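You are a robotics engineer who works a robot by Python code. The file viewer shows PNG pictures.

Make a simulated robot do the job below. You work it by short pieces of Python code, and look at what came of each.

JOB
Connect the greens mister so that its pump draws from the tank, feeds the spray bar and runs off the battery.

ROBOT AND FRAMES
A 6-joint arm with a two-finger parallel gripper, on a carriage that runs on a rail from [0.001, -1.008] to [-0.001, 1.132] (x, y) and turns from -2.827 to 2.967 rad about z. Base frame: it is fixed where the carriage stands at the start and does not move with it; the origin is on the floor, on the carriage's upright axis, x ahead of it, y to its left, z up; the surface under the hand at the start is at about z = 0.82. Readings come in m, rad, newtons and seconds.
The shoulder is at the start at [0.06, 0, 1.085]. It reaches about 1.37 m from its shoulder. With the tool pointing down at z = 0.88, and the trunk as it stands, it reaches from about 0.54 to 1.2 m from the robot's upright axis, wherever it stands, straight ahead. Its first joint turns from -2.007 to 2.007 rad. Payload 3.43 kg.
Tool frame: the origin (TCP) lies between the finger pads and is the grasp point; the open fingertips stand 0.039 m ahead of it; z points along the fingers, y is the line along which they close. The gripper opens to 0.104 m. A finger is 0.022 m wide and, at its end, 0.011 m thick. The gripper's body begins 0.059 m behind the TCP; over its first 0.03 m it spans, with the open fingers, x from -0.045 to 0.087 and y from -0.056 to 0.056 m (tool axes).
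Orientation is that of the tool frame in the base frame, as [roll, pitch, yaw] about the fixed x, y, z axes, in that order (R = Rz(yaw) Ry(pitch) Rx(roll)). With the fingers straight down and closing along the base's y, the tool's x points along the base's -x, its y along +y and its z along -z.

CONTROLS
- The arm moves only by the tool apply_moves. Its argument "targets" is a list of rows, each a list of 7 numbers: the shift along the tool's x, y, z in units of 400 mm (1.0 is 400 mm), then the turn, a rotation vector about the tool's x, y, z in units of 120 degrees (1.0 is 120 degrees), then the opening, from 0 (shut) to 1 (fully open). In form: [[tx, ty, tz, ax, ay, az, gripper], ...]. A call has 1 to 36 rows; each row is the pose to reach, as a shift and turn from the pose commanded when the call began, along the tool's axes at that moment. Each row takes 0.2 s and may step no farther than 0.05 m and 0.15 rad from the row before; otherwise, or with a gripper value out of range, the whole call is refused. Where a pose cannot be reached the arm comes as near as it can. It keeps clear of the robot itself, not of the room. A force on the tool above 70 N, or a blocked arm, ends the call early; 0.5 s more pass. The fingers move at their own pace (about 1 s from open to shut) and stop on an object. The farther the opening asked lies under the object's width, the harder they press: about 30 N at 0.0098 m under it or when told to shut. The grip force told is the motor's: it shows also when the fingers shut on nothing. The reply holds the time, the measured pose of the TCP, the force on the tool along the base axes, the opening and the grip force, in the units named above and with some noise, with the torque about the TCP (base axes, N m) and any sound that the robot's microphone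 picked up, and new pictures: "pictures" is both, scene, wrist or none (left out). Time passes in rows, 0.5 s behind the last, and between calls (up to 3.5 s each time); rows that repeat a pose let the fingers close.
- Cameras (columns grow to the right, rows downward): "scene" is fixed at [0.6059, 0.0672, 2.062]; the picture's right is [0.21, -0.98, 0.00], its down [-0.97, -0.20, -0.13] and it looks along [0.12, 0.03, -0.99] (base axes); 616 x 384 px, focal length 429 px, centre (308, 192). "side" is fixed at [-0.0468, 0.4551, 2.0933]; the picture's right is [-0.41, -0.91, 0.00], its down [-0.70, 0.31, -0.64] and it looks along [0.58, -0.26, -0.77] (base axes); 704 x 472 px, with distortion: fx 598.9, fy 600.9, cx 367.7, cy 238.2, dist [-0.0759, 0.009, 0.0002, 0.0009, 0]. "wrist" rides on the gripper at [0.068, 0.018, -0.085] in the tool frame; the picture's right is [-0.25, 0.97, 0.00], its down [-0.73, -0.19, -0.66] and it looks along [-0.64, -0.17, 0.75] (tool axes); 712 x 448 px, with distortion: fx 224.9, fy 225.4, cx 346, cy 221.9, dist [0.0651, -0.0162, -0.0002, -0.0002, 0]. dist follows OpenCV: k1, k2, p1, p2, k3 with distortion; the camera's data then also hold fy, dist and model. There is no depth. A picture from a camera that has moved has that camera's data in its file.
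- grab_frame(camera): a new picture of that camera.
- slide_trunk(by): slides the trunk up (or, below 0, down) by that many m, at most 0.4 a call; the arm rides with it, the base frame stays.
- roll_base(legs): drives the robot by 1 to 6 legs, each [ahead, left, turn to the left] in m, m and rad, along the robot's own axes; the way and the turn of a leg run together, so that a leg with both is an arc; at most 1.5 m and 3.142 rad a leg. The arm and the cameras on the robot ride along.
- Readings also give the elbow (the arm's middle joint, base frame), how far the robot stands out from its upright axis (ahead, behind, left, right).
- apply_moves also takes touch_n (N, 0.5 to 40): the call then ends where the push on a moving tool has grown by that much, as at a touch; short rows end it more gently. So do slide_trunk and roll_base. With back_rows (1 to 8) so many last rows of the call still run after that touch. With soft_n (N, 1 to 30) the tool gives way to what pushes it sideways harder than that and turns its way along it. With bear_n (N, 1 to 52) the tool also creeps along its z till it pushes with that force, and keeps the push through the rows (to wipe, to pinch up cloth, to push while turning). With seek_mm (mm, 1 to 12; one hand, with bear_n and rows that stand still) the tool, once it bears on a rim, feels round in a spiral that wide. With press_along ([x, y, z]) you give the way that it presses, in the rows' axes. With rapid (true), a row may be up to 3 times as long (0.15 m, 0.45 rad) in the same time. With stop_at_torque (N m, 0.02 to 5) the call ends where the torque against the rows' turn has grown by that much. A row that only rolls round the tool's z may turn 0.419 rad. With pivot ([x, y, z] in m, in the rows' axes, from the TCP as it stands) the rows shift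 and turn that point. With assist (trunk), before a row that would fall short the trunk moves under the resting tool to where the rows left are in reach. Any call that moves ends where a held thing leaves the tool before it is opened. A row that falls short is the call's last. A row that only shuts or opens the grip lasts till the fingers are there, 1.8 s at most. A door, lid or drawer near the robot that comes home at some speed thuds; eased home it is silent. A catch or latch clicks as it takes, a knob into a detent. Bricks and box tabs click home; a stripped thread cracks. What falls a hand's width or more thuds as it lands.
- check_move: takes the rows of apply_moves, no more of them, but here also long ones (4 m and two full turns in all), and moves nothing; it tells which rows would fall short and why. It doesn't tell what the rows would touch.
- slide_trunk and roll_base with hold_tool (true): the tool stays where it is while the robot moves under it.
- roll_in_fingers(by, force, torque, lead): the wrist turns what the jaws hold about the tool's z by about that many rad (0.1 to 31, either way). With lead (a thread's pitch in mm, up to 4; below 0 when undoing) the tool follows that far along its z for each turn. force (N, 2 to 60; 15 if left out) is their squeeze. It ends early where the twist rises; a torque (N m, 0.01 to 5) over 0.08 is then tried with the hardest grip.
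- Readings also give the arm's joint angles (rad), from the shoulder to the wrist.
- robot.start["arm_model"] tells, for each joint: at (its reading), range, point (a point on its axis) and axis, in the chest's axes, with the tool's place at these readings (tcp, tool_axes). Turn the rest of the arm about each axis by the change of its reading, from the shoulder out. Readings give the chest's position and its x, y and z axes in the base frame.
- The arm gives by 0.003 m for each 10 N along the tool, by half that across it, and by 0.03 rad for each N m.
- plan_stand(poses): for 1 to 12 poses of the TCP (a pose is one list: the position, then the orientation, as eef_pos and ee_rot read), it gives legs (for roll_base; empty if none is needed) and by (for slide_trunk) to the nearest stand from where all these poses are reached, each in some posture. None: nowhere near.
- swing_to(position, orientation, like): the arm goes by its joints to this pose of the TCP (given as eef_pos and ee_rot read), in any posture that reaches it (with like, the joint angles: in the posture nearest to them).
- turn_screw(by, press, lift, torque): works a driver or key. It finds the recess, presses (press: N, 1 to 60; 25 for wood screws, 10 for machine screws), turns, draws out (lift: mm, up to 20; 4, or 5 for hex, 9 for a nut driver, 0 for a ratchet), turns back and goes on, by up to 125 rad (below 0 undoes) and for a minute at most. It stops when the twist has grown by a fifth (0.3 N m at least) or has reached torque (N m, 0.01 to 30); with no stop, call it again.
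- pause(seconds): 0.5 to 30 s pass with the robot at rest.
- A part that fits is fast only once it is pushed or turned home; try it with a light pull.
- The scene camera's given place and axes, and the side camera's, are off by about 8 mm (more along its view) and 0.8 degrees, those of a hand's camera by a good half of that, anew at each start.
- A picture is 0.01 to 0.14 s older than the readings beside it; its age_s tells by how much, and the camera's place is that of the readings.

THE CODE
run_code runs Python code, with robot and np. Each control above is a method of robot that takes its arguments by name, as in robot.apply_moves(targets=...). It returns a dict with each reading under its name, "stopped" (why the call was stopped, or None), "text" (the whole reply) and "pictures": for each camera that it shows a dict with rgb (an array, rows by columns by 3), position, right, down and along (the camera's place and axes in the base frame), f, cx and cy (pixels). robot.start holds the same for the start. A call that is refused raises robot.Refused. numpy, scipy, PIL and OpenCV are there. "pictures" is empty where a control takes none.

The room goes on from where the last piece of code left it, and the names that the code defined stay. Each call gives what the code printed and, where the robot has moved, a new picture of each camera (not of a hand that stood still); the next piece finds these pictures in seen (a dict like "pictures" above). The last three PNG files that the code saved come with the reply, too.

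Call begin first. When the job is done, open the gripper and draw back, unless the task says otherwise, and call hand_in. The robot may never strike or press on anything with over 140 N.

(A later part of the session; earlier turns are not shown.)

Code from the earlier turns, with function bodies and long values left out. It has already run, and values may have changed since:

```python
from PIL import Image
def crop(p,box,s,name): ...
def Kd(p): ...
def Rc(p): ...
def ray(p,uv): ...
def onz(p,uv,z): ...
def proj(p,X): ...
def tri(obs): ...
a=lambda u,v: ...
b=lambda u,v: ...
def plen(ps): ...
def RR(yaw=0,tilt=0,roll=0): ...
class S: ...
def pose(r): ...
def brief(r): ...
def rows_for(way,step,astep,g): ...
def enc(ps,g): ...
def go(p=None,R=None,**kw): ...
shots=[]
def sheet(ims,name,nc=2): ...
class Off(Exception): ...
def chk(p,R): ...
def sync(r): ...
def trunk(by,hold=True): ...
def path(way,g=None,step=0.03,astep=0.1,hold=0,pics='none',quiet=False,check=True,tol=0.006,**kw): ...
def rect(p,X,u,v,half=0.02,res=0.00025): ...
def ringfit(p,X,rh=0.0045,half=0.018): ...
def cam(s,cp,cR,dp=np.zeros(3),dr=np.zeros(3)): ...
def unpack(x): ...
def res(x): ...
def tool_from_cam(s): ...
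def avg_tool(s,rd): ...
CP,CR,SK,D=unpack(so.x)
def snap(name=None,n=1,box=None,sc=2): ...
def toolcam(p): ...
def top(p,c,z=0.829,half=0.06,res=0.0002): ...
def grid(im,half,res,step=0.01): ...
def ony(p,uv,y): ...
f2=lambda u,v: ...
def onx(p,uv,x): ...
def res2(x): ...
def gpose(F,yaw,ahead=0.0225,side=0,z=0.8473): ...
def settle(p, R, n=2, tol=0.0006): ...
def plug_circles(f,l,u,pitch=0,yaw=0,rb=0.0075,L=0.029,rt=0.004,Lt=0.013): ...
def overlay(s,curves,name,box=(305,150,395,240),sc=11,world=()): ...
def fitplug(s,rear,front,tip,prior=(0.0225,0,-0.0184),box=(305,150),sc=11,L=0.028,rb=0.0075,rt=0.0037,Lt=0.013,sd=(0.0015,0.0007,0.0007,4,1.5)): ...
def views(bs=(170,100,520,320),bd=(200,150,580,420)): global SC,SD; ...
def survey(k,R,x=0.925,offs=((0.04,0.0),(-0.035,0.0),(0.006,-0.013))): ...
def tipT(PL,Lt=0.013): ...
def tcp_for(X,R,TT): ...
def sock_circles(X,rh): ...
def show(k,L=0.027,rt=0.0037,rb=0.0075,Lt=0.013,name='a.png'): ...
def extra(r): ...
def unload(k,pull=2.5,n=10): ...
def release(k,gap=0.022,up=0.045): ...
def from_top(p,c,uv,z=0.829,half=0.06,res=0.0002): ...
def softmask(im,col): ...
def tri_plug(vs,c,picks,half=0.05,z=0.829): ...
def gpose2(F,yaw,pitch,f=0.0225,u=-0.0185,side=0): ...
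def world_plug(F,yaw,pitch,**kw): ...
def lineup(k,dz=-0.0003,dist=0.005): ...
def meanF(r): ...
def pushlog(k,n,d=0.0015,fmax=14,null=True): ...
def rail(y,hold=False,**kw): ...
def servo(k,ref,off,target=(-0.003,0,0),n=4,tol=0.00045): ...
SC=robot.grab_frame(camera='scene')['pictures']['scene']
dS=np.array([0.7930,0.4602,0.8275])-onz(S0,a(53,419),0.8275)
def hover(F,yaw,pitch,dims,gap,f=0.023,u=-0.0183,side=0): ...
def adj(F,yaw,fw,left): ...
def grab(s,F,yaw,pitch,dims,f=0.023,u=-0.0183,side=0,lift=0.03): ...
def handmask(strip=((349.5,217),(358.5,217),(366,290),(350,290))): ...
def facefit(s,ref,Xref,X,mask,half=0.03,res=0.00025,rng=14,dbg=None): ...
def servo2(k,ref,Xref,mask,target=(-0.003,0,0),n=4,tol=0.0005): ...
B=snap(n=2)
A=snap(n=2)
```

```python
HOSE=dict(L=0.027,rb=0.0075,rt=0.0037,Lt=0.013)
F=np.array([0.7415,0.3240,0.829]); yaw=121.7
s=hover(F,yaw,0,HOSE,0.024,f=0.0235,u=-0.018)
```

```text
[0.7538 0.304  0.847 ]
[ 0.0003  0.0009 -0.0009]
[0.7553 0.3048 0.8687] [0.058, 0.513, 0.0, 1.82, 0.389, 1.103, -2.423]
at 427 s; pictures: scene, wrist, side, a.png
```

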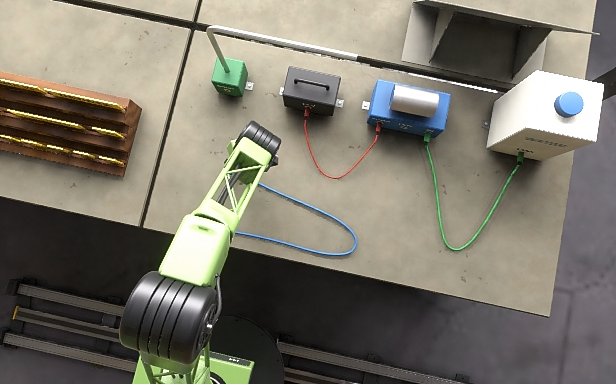

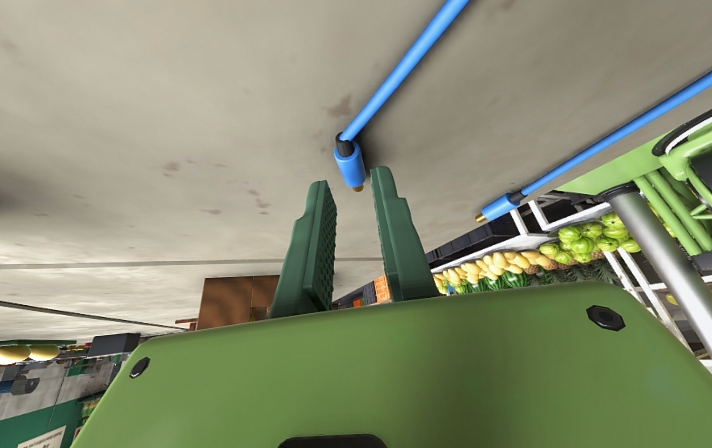

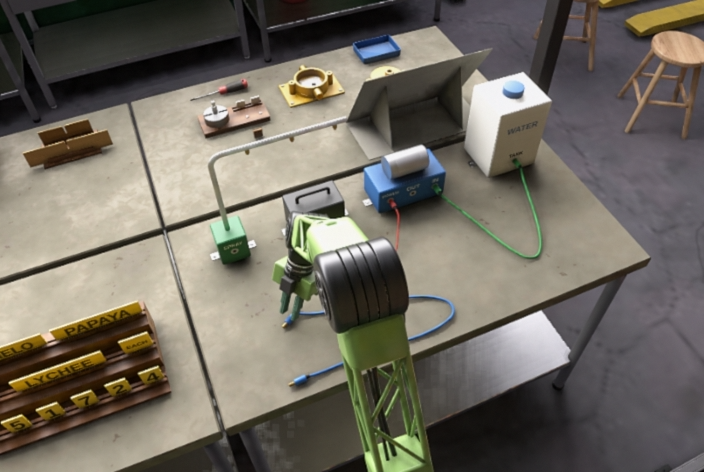

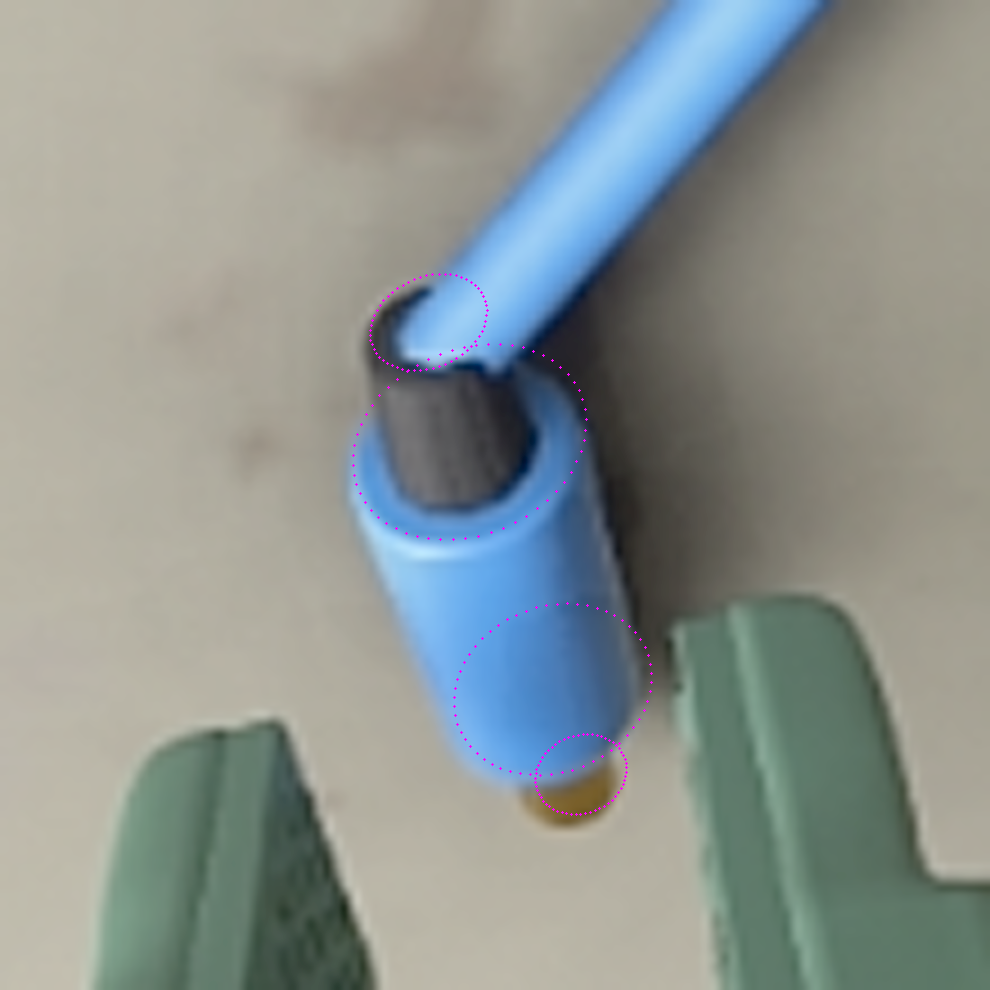

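```python
s=grab(s,adj(F,yaw,0.0016,-0.0008),120.8,0,HOSE,f=0.0232,u=-0.018)
```

```text
STOPPED: stopped in row 11: the force on the tool changed by as much as was asked; the commanded pose now lies on the row's line, as far along as the tool got
t 430.6 p [0.7526 0.3063 0.8484] dp [0. 0. 0.] dR [0. 0. 0.] F [0.5, 0.7, -0.4] T [0.02, 0.02, 0.01] gap 0.0236 gf 0.0 stop stopped in row 11: the force on the tool changed by as much as was asked; the commanded pose now lies on the row's line, as far along as the tool got []
off [-0.0011  0.0008  0.0011]
t 432.2 p [0.7526 0.3063 0.8483] dp [ 0.   0.  -0.1] dR [0. 0. 0.] F [0.9, 0.5, 0.3] T [-0.03, 0.04, 0.0] gap 0.0149 gf 30.1 stop None []
t 433.5 p [0.7516 0.306  0.8761] dp [-1.  -0.3 -2.3] dR [0. 0. 0.] F [0.0, 0.5, -0.2] T [0.01, -0.02, -0.02] gap 0.0149 gf 29.6 stop None []
at 434 s; pictures: scene, wrist, side, b.png, a.png
```

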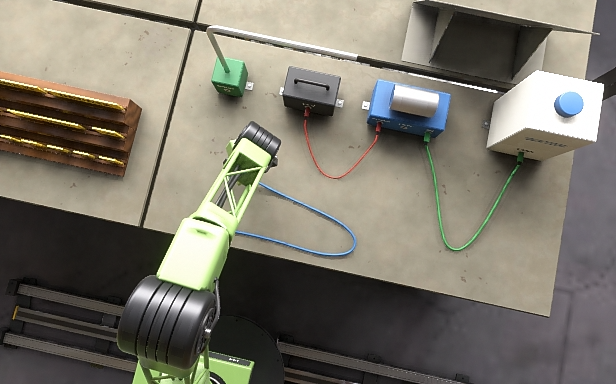

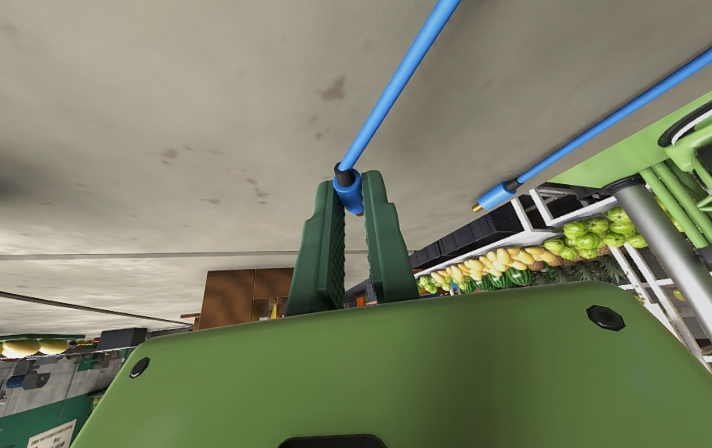

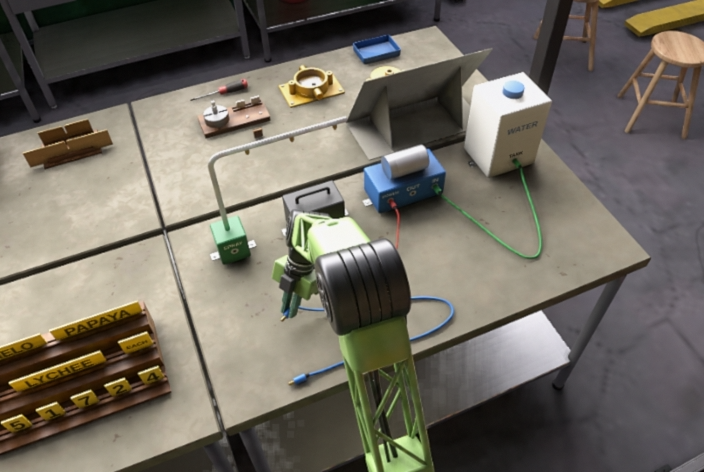

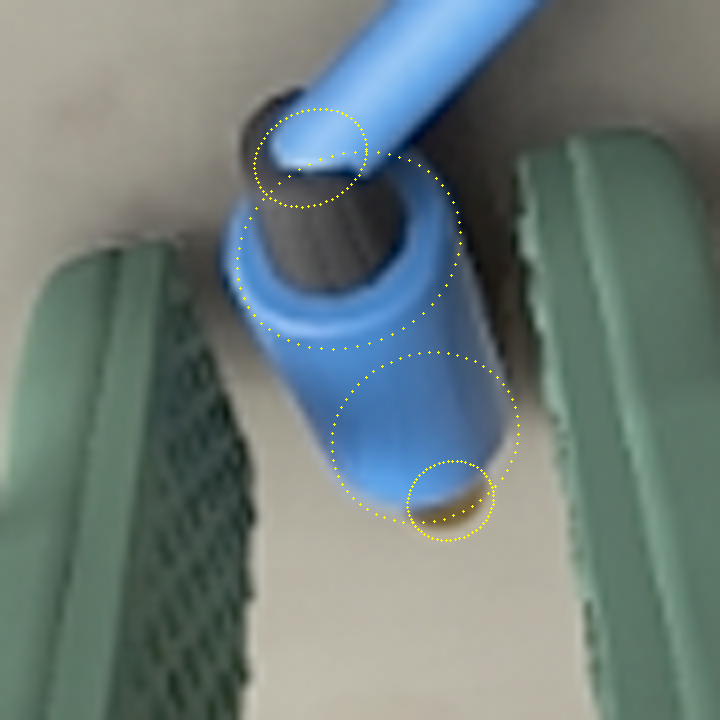

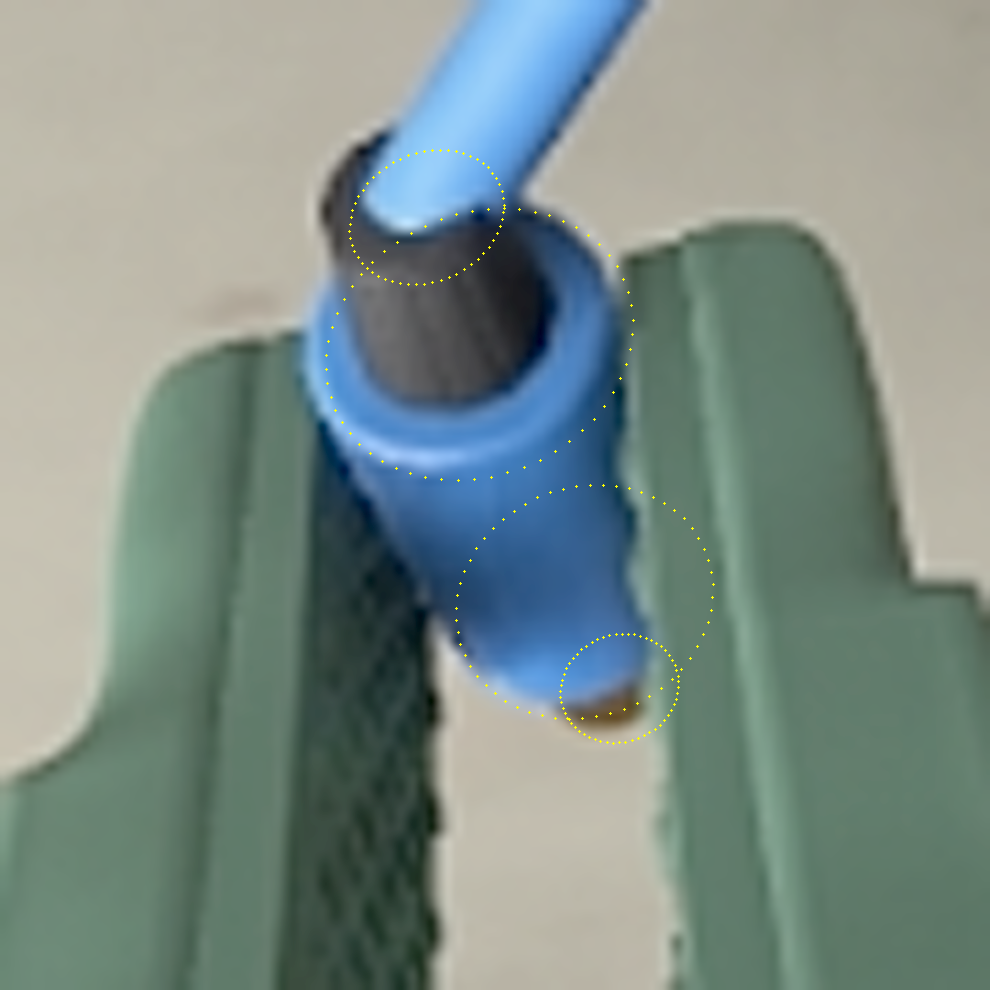

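```python
PL=fitplug(s,[(303,360),(320,415),(365,455),(425,468),(500,450),(615,310),(595,255),(550,212)],[(455,645),(485,685),(525,702),(570,704),(630,680)],[(565,718),(598,729),(635,715)],prior=(0.022,0,-0.0187),**HOSE)
TT=tipT(PL); RI=RR(0,25-0.7*PL[3])
path([((0.825,0.27,0.90),RR(80,25)),((0.885,0.21,0.96),RR(45,25)),((0.90,0.19,1.0),RR(20,25))],step=0.012,astep=0.07)
rail(0.13)
views((170,100,480,300),(230,200,520,400))
```

```text
plug [ 22.1464  -0.6698 -18.5877  -0.6023   0.3721] cost 2.9444830154474553
t 439.7 p [0.898  0.1887 0.9977] dp [-2.  -1.3 -2.3] dR [ 0.06 -0.08 -0.07] F [-0.1, -1.0, -0.5] T [0.01, 0.03, -0.02] gap 0.0149 gf 29.6 stop None []
t 441.3 p [0.8993 0.0371 0.9971] dp [0. 0. 0.] dR [0. 0. 0.] F [0.2, -0.3, -0.4] T [0.02, 0.0, -0.02] gap 0.0149 gf 29.9 stop None []
base [0.0003, 0.1302, 0.7689] [-0.0034, 0.1303, -0.014] [0.148, 0.443, 0.0, 1.63, 0.325, 0.707, -0.719]
at 441 s; pictures: scene, wrist, side, a.png, s.png, d.png
```

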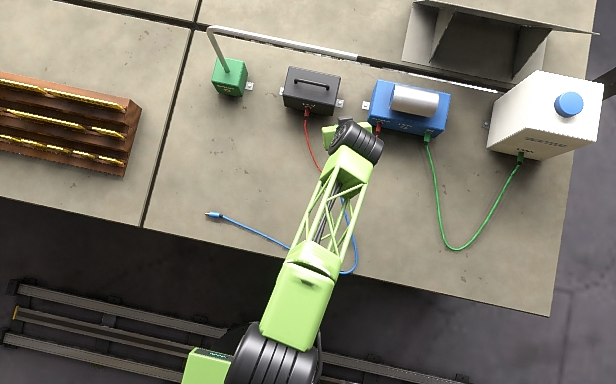

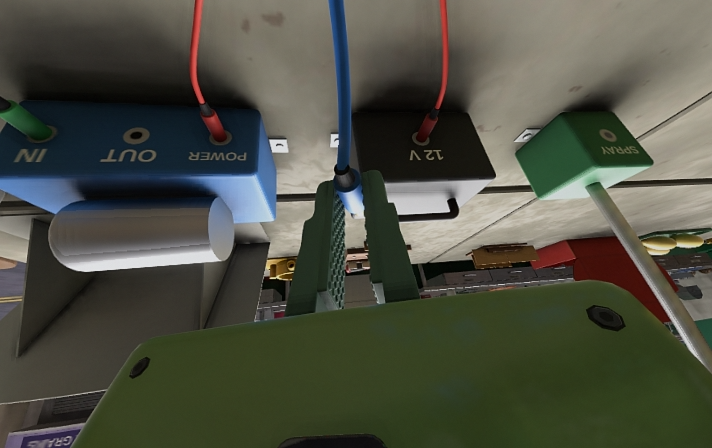

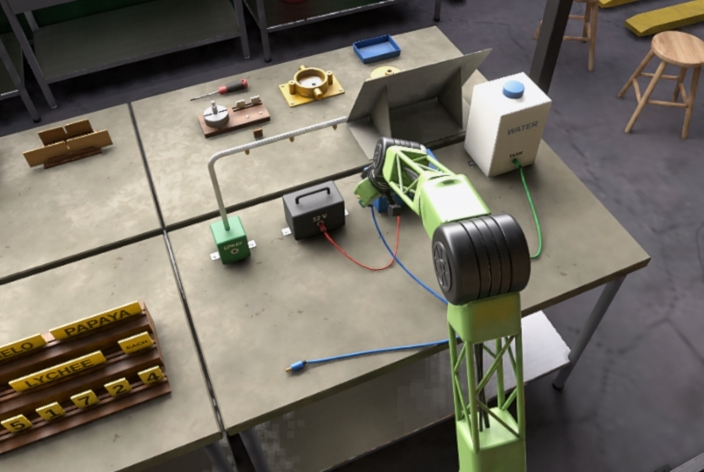

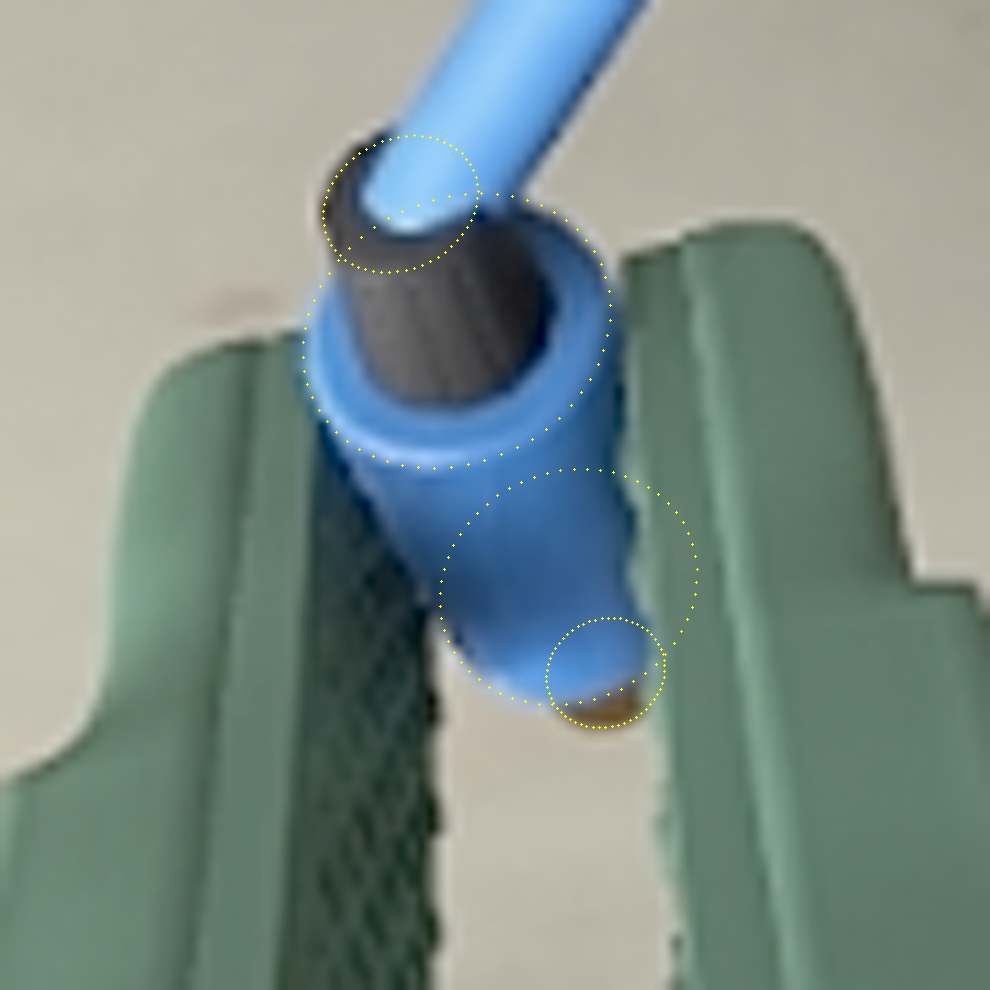

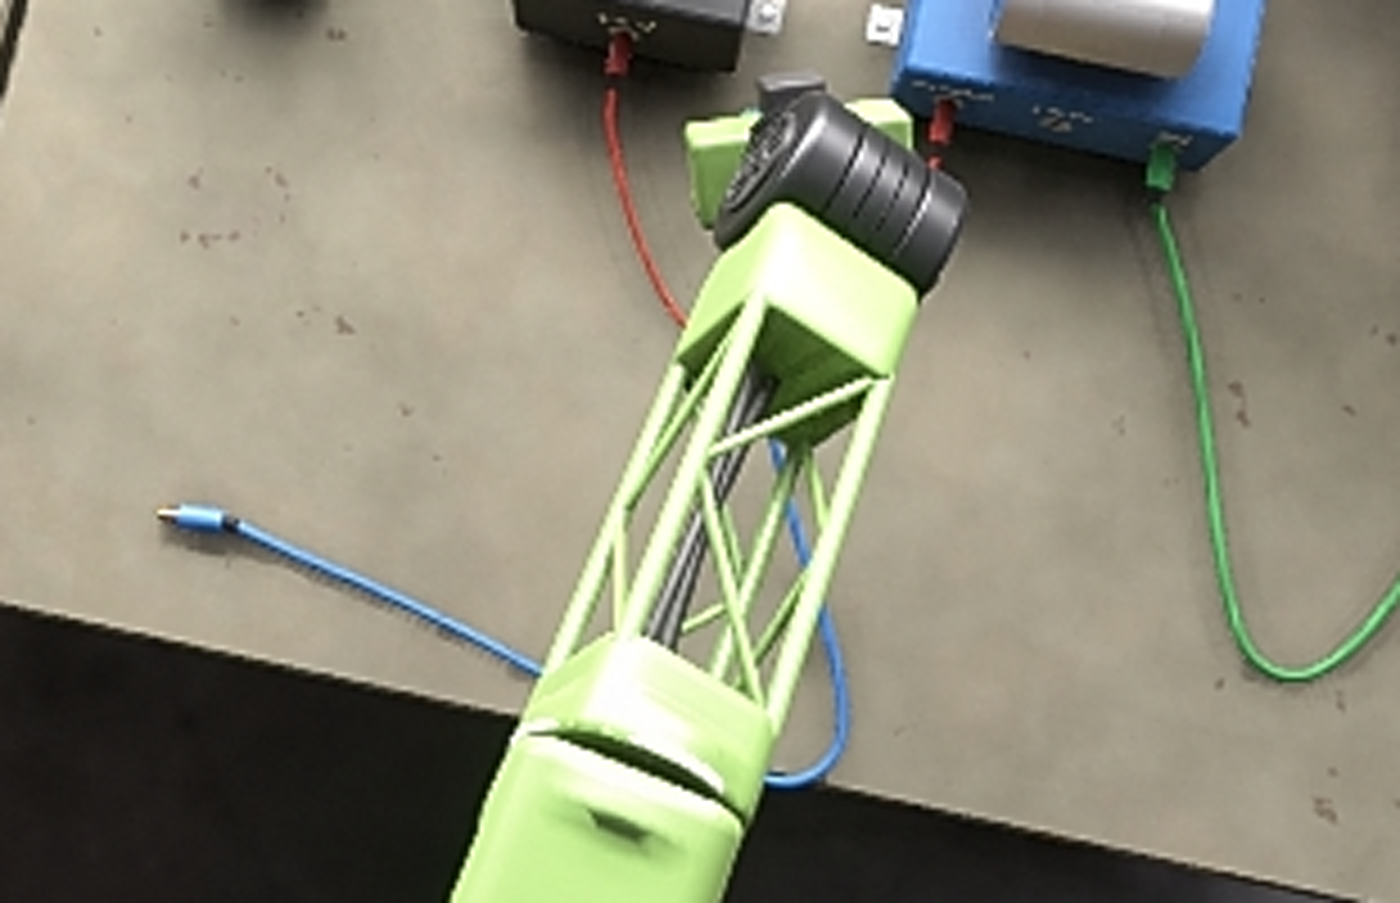

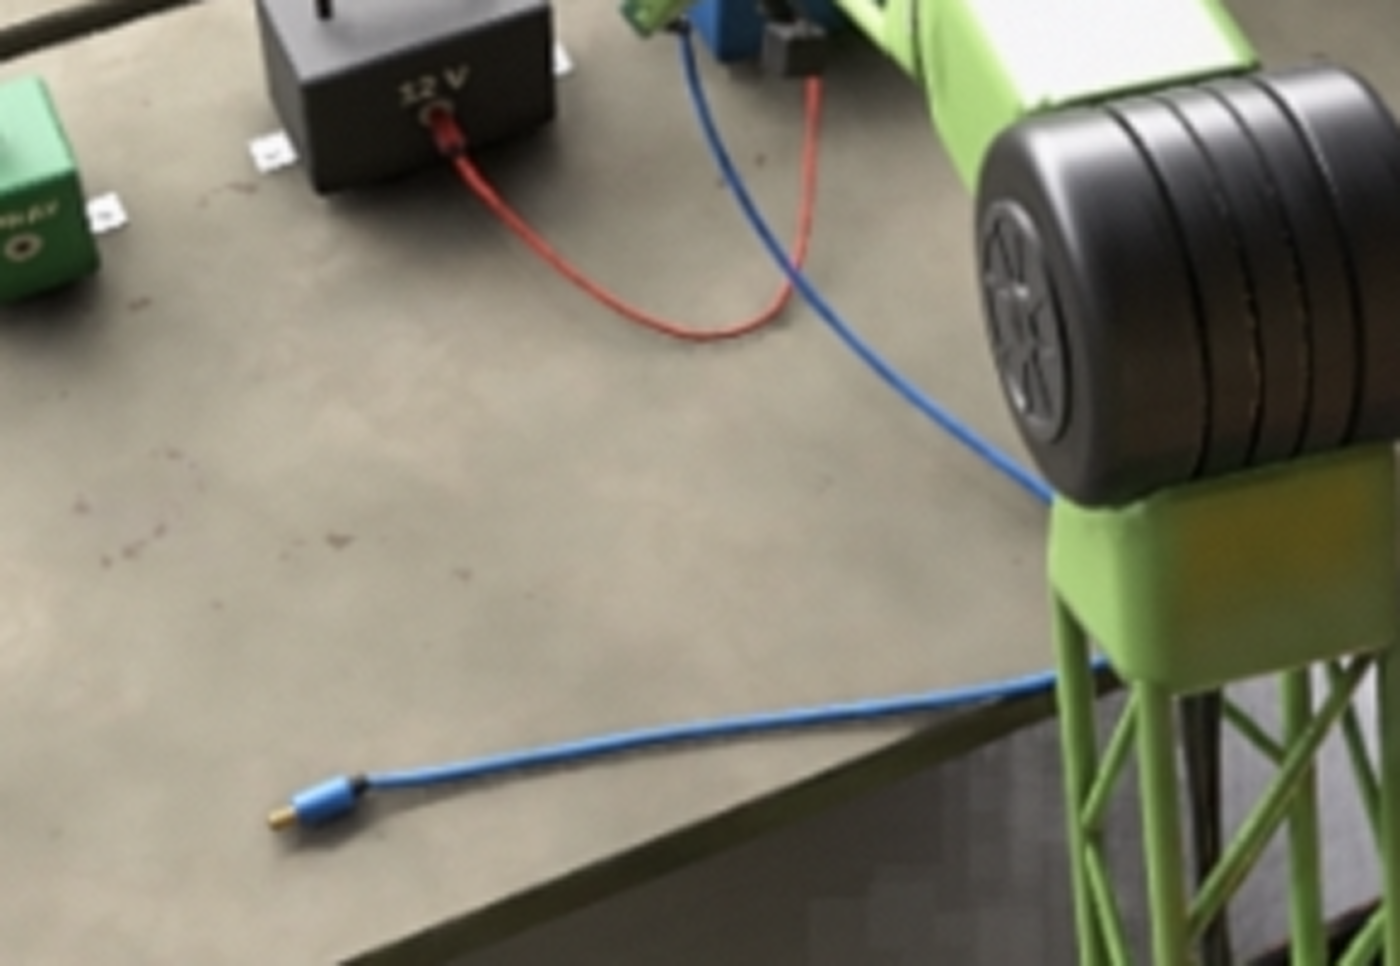

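```python
go((0.92,0.03,1.0),RI,step=0.012,astep=0.06,quiet=True)
rail(-0.04)
rail(-0.135,hold=True)
go((0.925,-0.138,0.99),RI,step=0.01,quiet=True)
go((0.927,-0.133,0.875),RI,step=0.01)
# reference view of the OUT socket from the earlier pictures
best=[]
for i,q in enumerate(shots[:-1]):
    u=proj(q,SK['out'])[0]
    if 430<u[0]<520 and 150<u[1]<240 and q['position'][0]>0.82 and abs(q['tp'][1]+0.208)<0.01 and q['along'][0]>0.8:
        Y,uv,sc=ringfit(q,SK['out']); best.append((sc,i,Y)); 
best.sort(key=lambda t:-t[0]); print(best[:3])
REF=(shots[best[0][1]],best[0][2]); MK=handmask(((348,217),(362,217),(368,290),(347,290)))
s=show('out'); Y,sc=facefit(s,*REF,SK['out'],MK,dbg='b.png'); print(Y,sc)
```

```text
t 445.2 p [ 0.9179 -0.1493  1.    ] dp [0. 0. 0.] dR [0. 0. 0.] F [0.4, 0.8, 0.4] T [0.02, 0.01, 0.01] gap 0.0149 gf 30.8 stop None []
base [0.0003, -0.0452, 0.7691] [-0.0012, -0.046, -0.019] [0.113, 0.456, 0.0, 1.602, 0.096, 0.644, -0.194]
t 447.6 p [ 0.9188 -0.1467  1.0003] dp [0. 0. 0.] dR [0. 0. 0.] F [0.4, -0.6, -1.0] T [0.03, 0.03, 0.02] gap 0.0149 gf 29.8 stop None []
base [-0.0004, -0.1332, 0.7681] [0.0014, -0.1354, -0.017] [-0.002, 0.447, 0.0, 1.62, 0.012, 0.63, -0.023]
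t 452.0 p [ 0.9278 -0.1318  0.8757] dp [0.8 1.2 0.7] dR [ 0.08 -0.13 -0.05] F [-0.3, 0.0, -0.2] T [-0.04, 0.02, 0.02] gap 0.0149 gf 29.9 stop None []
[(np.float32(0.9847817), 54, array([ 0.9798, -0.1383,  0.8655])), (np.float32(0.98458314), 55, array([ 0.9798, -0.1383,  0.8654])), (np.float32(0.9831485), 53, array([ 0.9798, -0.1382,  0.8654]))]
tip-socket mm [-16.8   5.2  -8.9] F [0.8, 0.3, 0.3] T [0.03, 0.02, 0.01] gap 0.0149
[ 0.9798 -0.139   0.8661] 0.9379721283912659
at 452 s; pictures: scene, wrist, side, a.png, b.png
```

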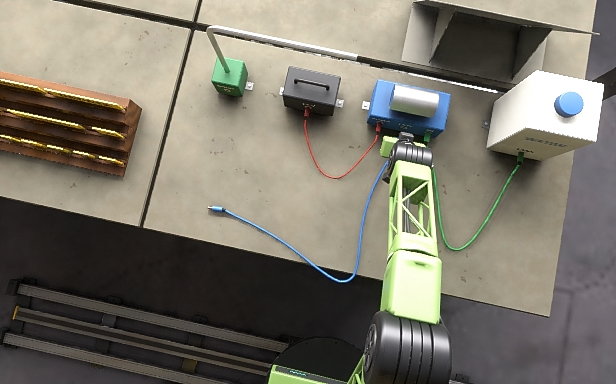

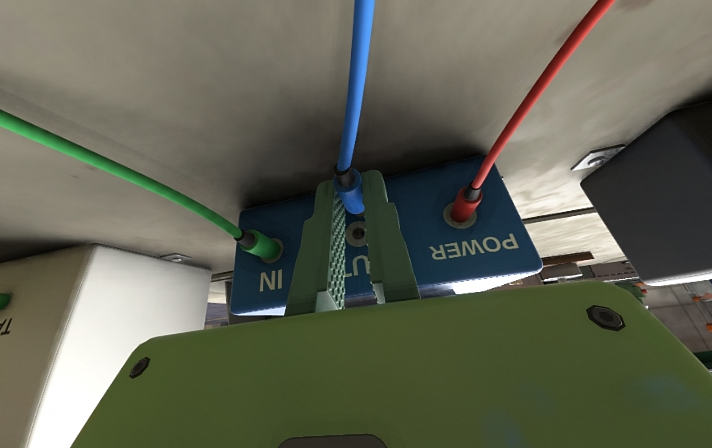

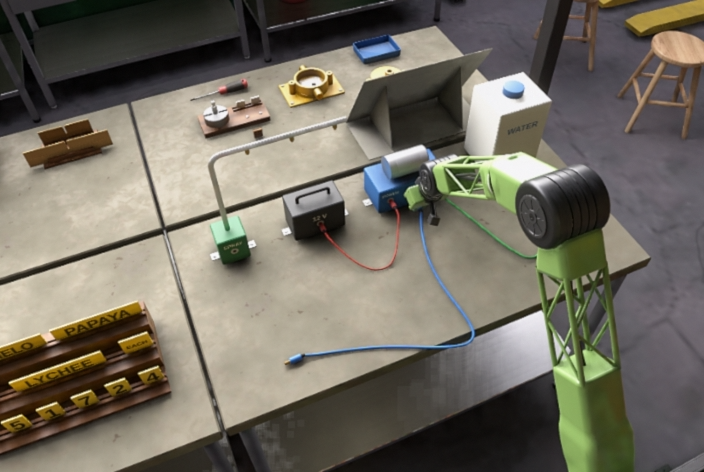

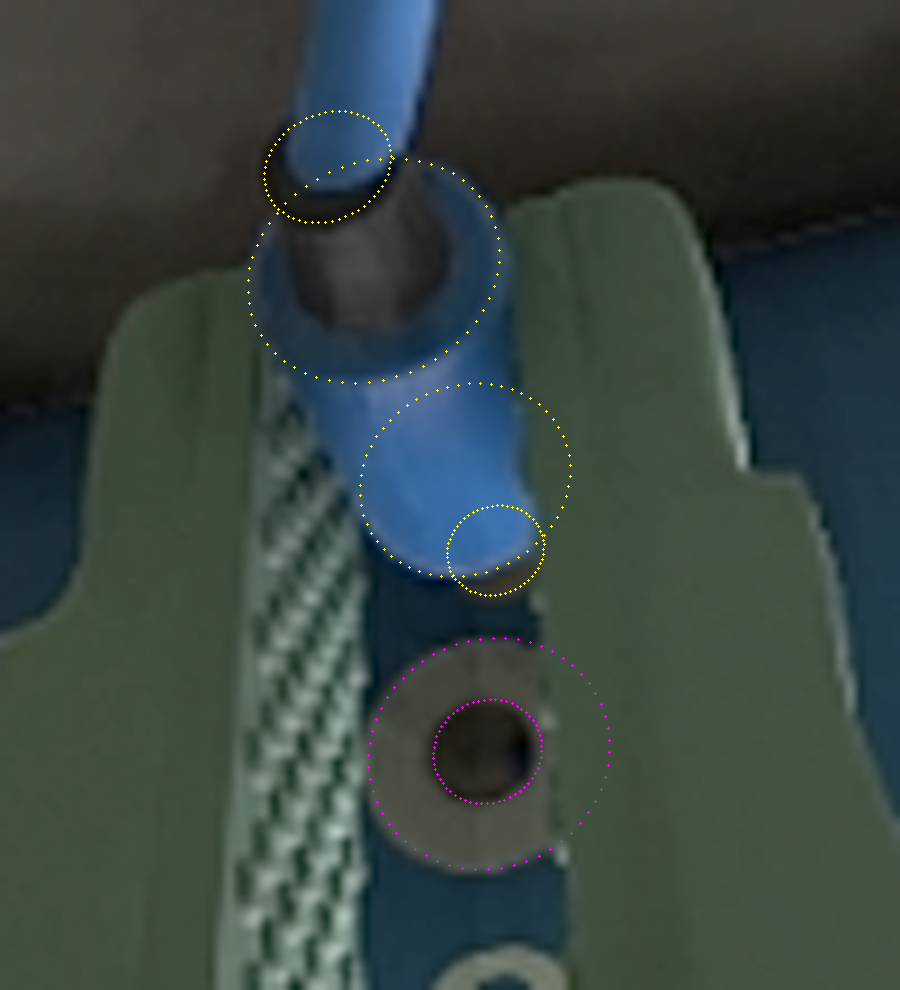

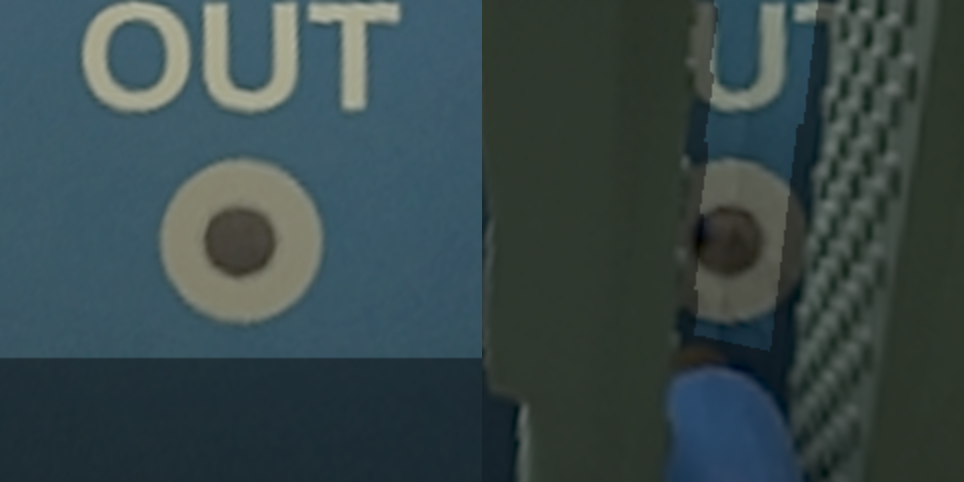

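```python
SK['out']=np.array([0.9798,-0.1387,0.8660])
lineup('out',dz=0)
ok=servo2('out',*REF,MK,target=(-0.004,0,-0.0002)); print(ok)
def insert(k):
    go(S.p+[0.0015,0,0],step=0.002,quiet=True)
    pushlog(k,7,d=0.0013,fmax=8)
    Fm=meanF(S.r); p,R=pose(S.r); dep=(p+R@TT-SK[k])[0]
    if dep>0.003 or np.linalg.norm(Fm)<5: pushlog(k,18,d=0.0013,fmax=19)
if ok: insert('out')
s=show('out')
```

```text
[ 0.0003  0.0002 -0.0001]
0.927 [0.   0.12 0.39] [-1.24 -0.31 -0.02]
True
[-2.8  0.6  0.4] [0.0, 0.0, 0.03] 0.0149 ['mean force: [-0.69, -0.26, 0.06]']
[-2.  -1.2 -0. ] [-0.04, -0.02, 0.01] 0.0149 ['mean force: [-0.13, 0.0, -0.44]']
[ 0.9  0.7 -1.2] [0.01, 0.02, 0.01] 0.0149 ['mean force: [-0.16, 0.36, -0.06]']
[ 0.8  1.8 -1.2] [0.01, 0.01, 0.01] 0.0149 ['mean force: [0.06, -0.16, 0.02]']
[1.9 2.5 1.1] [-0.03, 0.01, 0.01] 0.0149 ['mean force: [-0.66, -0.31, -0.46]']
[ 3.4 -0.1  0.5] [-0.04, 0.0, -0.05] 0.0149 ['mean force: [-1.52, -1.38, -0.04]']
[3.9 1.  0.6] [-0.02, 0.02, -0.03] 0.0149 ['mean force: [-3.08, -1.07, -0.29]']
[6.8 0.9 0.2] [-0.01, 0.01, -0.01] 0.0149 ['mean force: [-3.44, -1.08, 1.19]']
[ 6.3  0.5 -0.1] [-0.01, 0.08, -0.06] 0.0149 ['mean force: [-3.01, -1.1, -1.05]']
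[8.2 0.6 0.4] [-0.02, 0.05, -0.06] 0.0149 ['mean force: [-4.8, -1.33, 0.85]']
[ 8.7  0.7 -0.3] [0.02, 0.13, 0.05] 0.0149 ['mean force: [-7.14, 1.09, 0.97]']
[9.4 0.7 0. ] [0.01, 0.19, 0.01] 0.0149 ['mean force: [-10.18, -0.3, 0.5]']
[9.4 0.6 0. ] [0.01, 0.2, -0.06] 0.0149 ['mean force: [-11.21, -1.23, 0.71]']
[12.9  0.1  1. ] [-0.04, 0.18, -0.09] 0.0149 ['mean force: [-8.97, -2.47, -0.54]', 'heard: snap']
[13.4  0.2  0.9] [-0.04, 0.14, -0.05] 0.0149 ['mean force: [-9.05, -2.6, -0.11]']
[14.1  0.4  0.3] [-0.01, 0.15, 0.04] 0.0149 ['mean force: [-10.35, 0.42, 0.75]']
[14.2  0.4  0.3] [0.04, 0.37, 0.01] 0.0149 ['mean force: [-19.78, 1.41, -2.67]']
tip-socket mm [13.7  0.4  0.1] F [-19.7, 1.3, -2.6] T [0.02, 0.35, 0.01] gap 0.0149
at 473 s; pictures: scene, wrist, side, b.png, a.png
```

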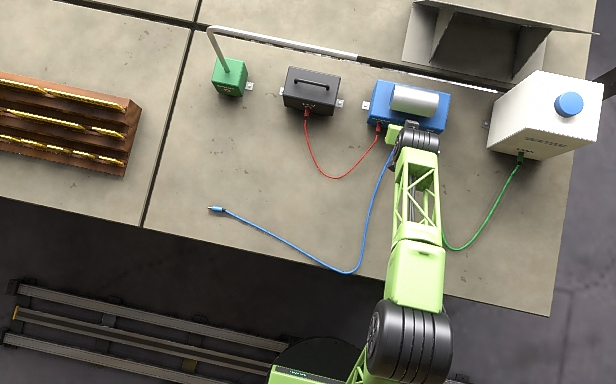

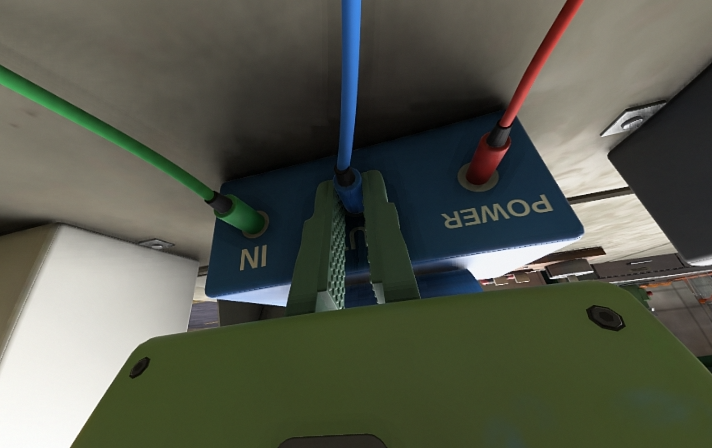

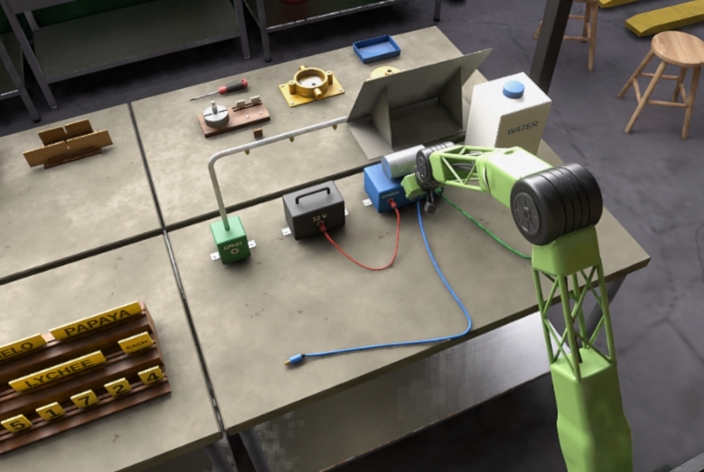

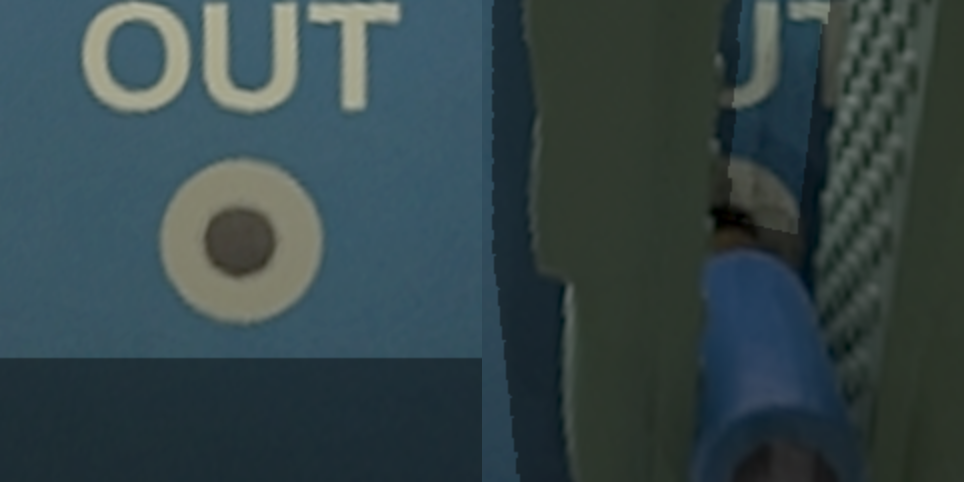

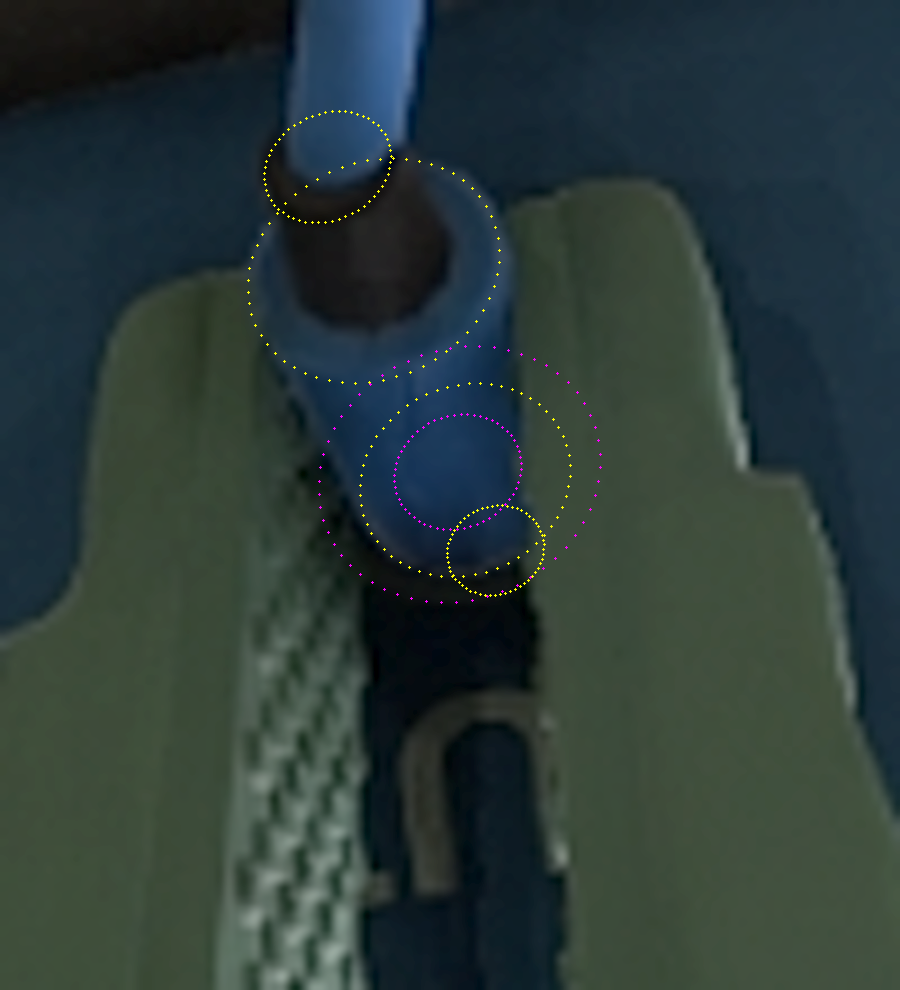

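```python
unload('out',pull=2)
release('out')
go((0.86,-0.135,0.96),RR(0,15),step=0.015,g=0.3); s=snap('b.png',2,(100,60,560,300),3)
print(onz(SC,(211,209),0.829)+dS)
rail(0.29)
go((0.75,0.32,0.95),RR(10,10),step=0.02)
go((0.655,0.35,0.90),RR(5,18),step=0.02); A=snap(n=2); print(S.r['joint angles'])
go((0.635,0.37,0.91),RR(88,0),step=0.02); B=snap(n=2); print(S.r['joint angles'])
sheet([grid(top(p,(0.635,0.34),half=0.05),0.05,0.0002) for p in (A,B)],'a.png',2)
```

```text
[14.2  0.4  0.3] [-15.0, 3.6, 0.7] ['mean force: [-15.06, 2.97, -0.42]']
[14.2  0.3  0.3] [-11.1, 0.5, 0.4] ['mean force: [-11.15, 1.11, 0.57]']
[14.2  0.3  0.3] [-7.8, 3.2, 0.9] ['mean force: [-8.66, 3.25, 0.73]']
[14.1  0.3  0.3] [-2.0, 4.6, 1.1] ['mean force: [-2.29, 4.04, 1.13]']
[14.1  0.3  0.2] [1.6, 2.5, -1.1] ['mean force: [1.86, 2.61, -0.57]']
[14.2  0.3  0.4] [6.9, 0.9, 1.6] ['mean force: [6.48, 1.39, 1.85]']
t 479.3 p [ 0.9585 -0.1378  0.8845] dp [ 1.7  1.6 -0.1] dR [ 0.08 -0.46  0.05] F [-0.7, -0.8, 0.5] T [-0.01, -0.04, 0.02] gap 0.0224 gf 0.1 stop None []
['mean force: [-0.01, -0.25, -0.48]']
t 482.2 p [ 0.9371 -0.1403  0.9303] dp [ 0.3 -0.9 -1.3] dR [-0.14  0.17  0.  ] F [-0.8, 0.3, -0.9] T [-0.02, 0.0, 0.01] gap 0.0224 gf 0.0 stop None []
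[]
t 483.9 p [ 0.8622 -0.1329  0.9593] dp [ 2.2  2.1 -0.7] dR [-0.2   0.22 -0.14] F [0.0, -0.4, 0.5] T [0.06, 0.02, 0.04] gap 0.0314 gf 0.0 stop None []
[0.6363 0.3506 0.829 ]
t 487.2 p [0.8598 0.2819 0.9589] dp [0. 0. 0.] dR [0. 0. 0.] F [-0.5, -0.2, -0.3] T [0.03, 0.02, 0.02] gap 0.0314 gf 0.1 stop None []
base [-0.0005, 0.2964, 0.7693] [0.0011, 0.2978, -0.029] [-0.019, 0.436, 0.0, 1.703, -0.005, 0.744, 0.005]
t 488.8 p [0.7522 0.321  0.9492] dp [ 2.2  1.  -0.8] dR [-0.25 -0.42  0.06] F [-0.9, -0.2, 0.1] T [-0.01, -0.02, -0.04] gap 0.0314 gf 0.1 stop None []
t 490.5 p [0.6574 0.3509 0.8983] dp [ 2.4  0.9 -1.7] dR [ 0.03  0.01 -0.09] F [-0.8, -0.1, 0.0] T [0.02, 0.0, 0.0] gap 0.0314 gf 0.1 stop None []
[-0.126, 0.234, 0.0, 2.218, 0.0, 0.377, 0.009]
t 494.4 p [0.6355 0.3718 0.9099] dp [ 0.5  1.8 -0.1] dR [ 0.05 -0.26  0.1 ] F [0.4, -0.4, 0.8] T [0.02, -0.02, -0.01] gap 0.0314 gf 0.1 stop None []
[-0.164, 0.267, 0.0, 2.105, 0.002, 0.764, -1.405]
at 495 s; pictures: scene, wrist, side, b.png, a.png
```

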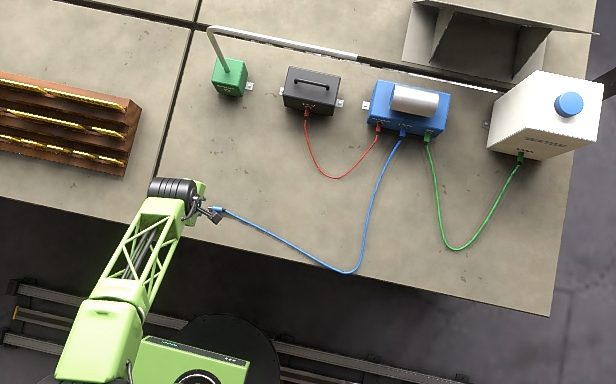

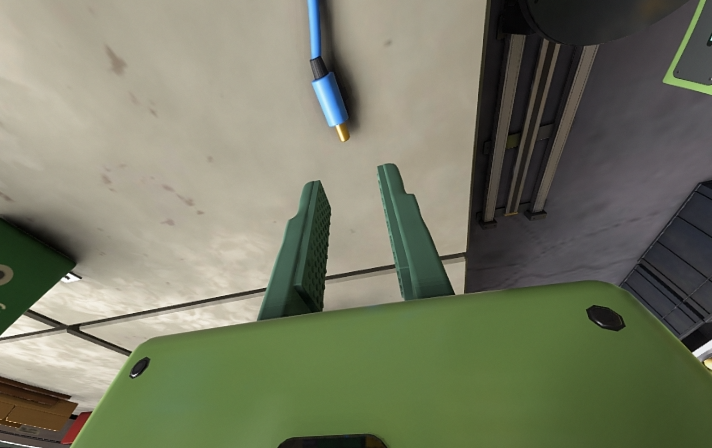

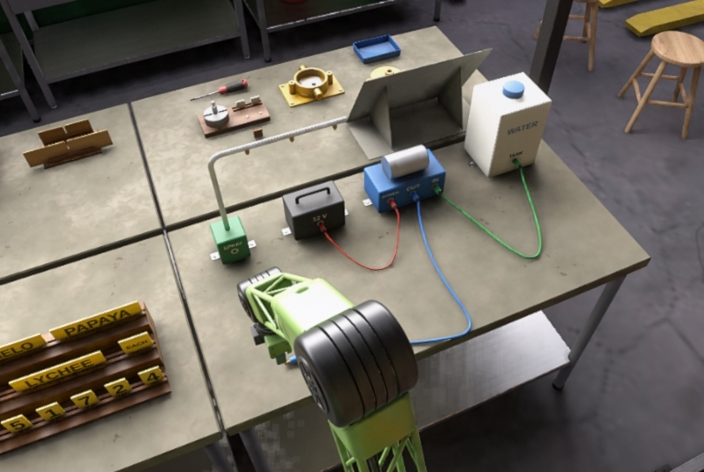

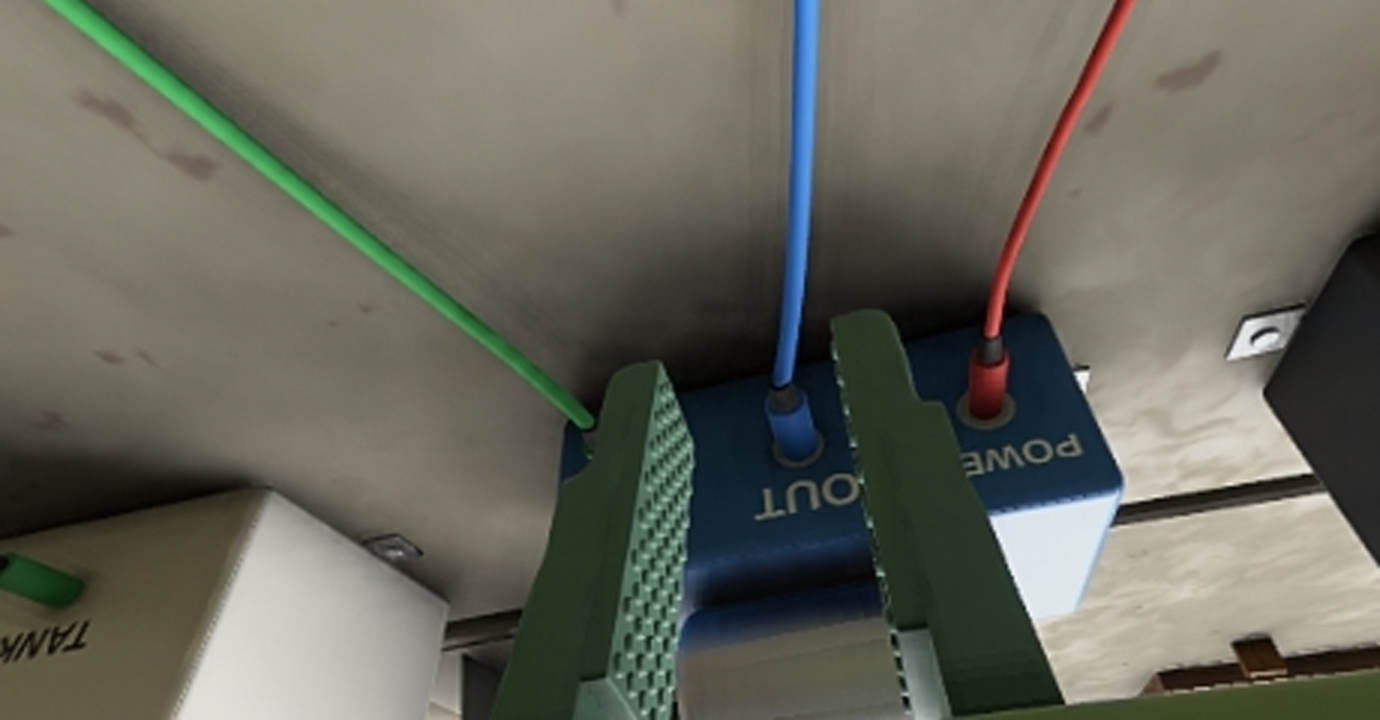

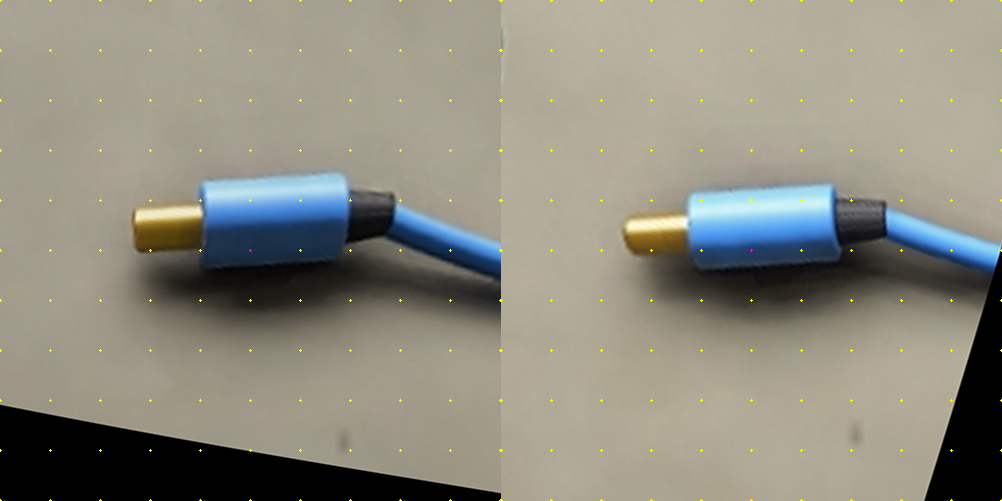

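```python
F=np.array([0.6388,0.3512,0.829]); yaw=94
s=hover(F,yaw,0,HOSE,0.024,f=0.0235,u=-0.018)
```

```text
[0.6404 0.3278 0.847 ]
[-0.0016 -0.0023  0.0002]
[0.6396 0.3278 0.8679] [0.066, 0.346, 0.0, 2.152, 0.602, 0.822, -2.199]
at 499 s; pictures: scene, wrist, side, a.png
```

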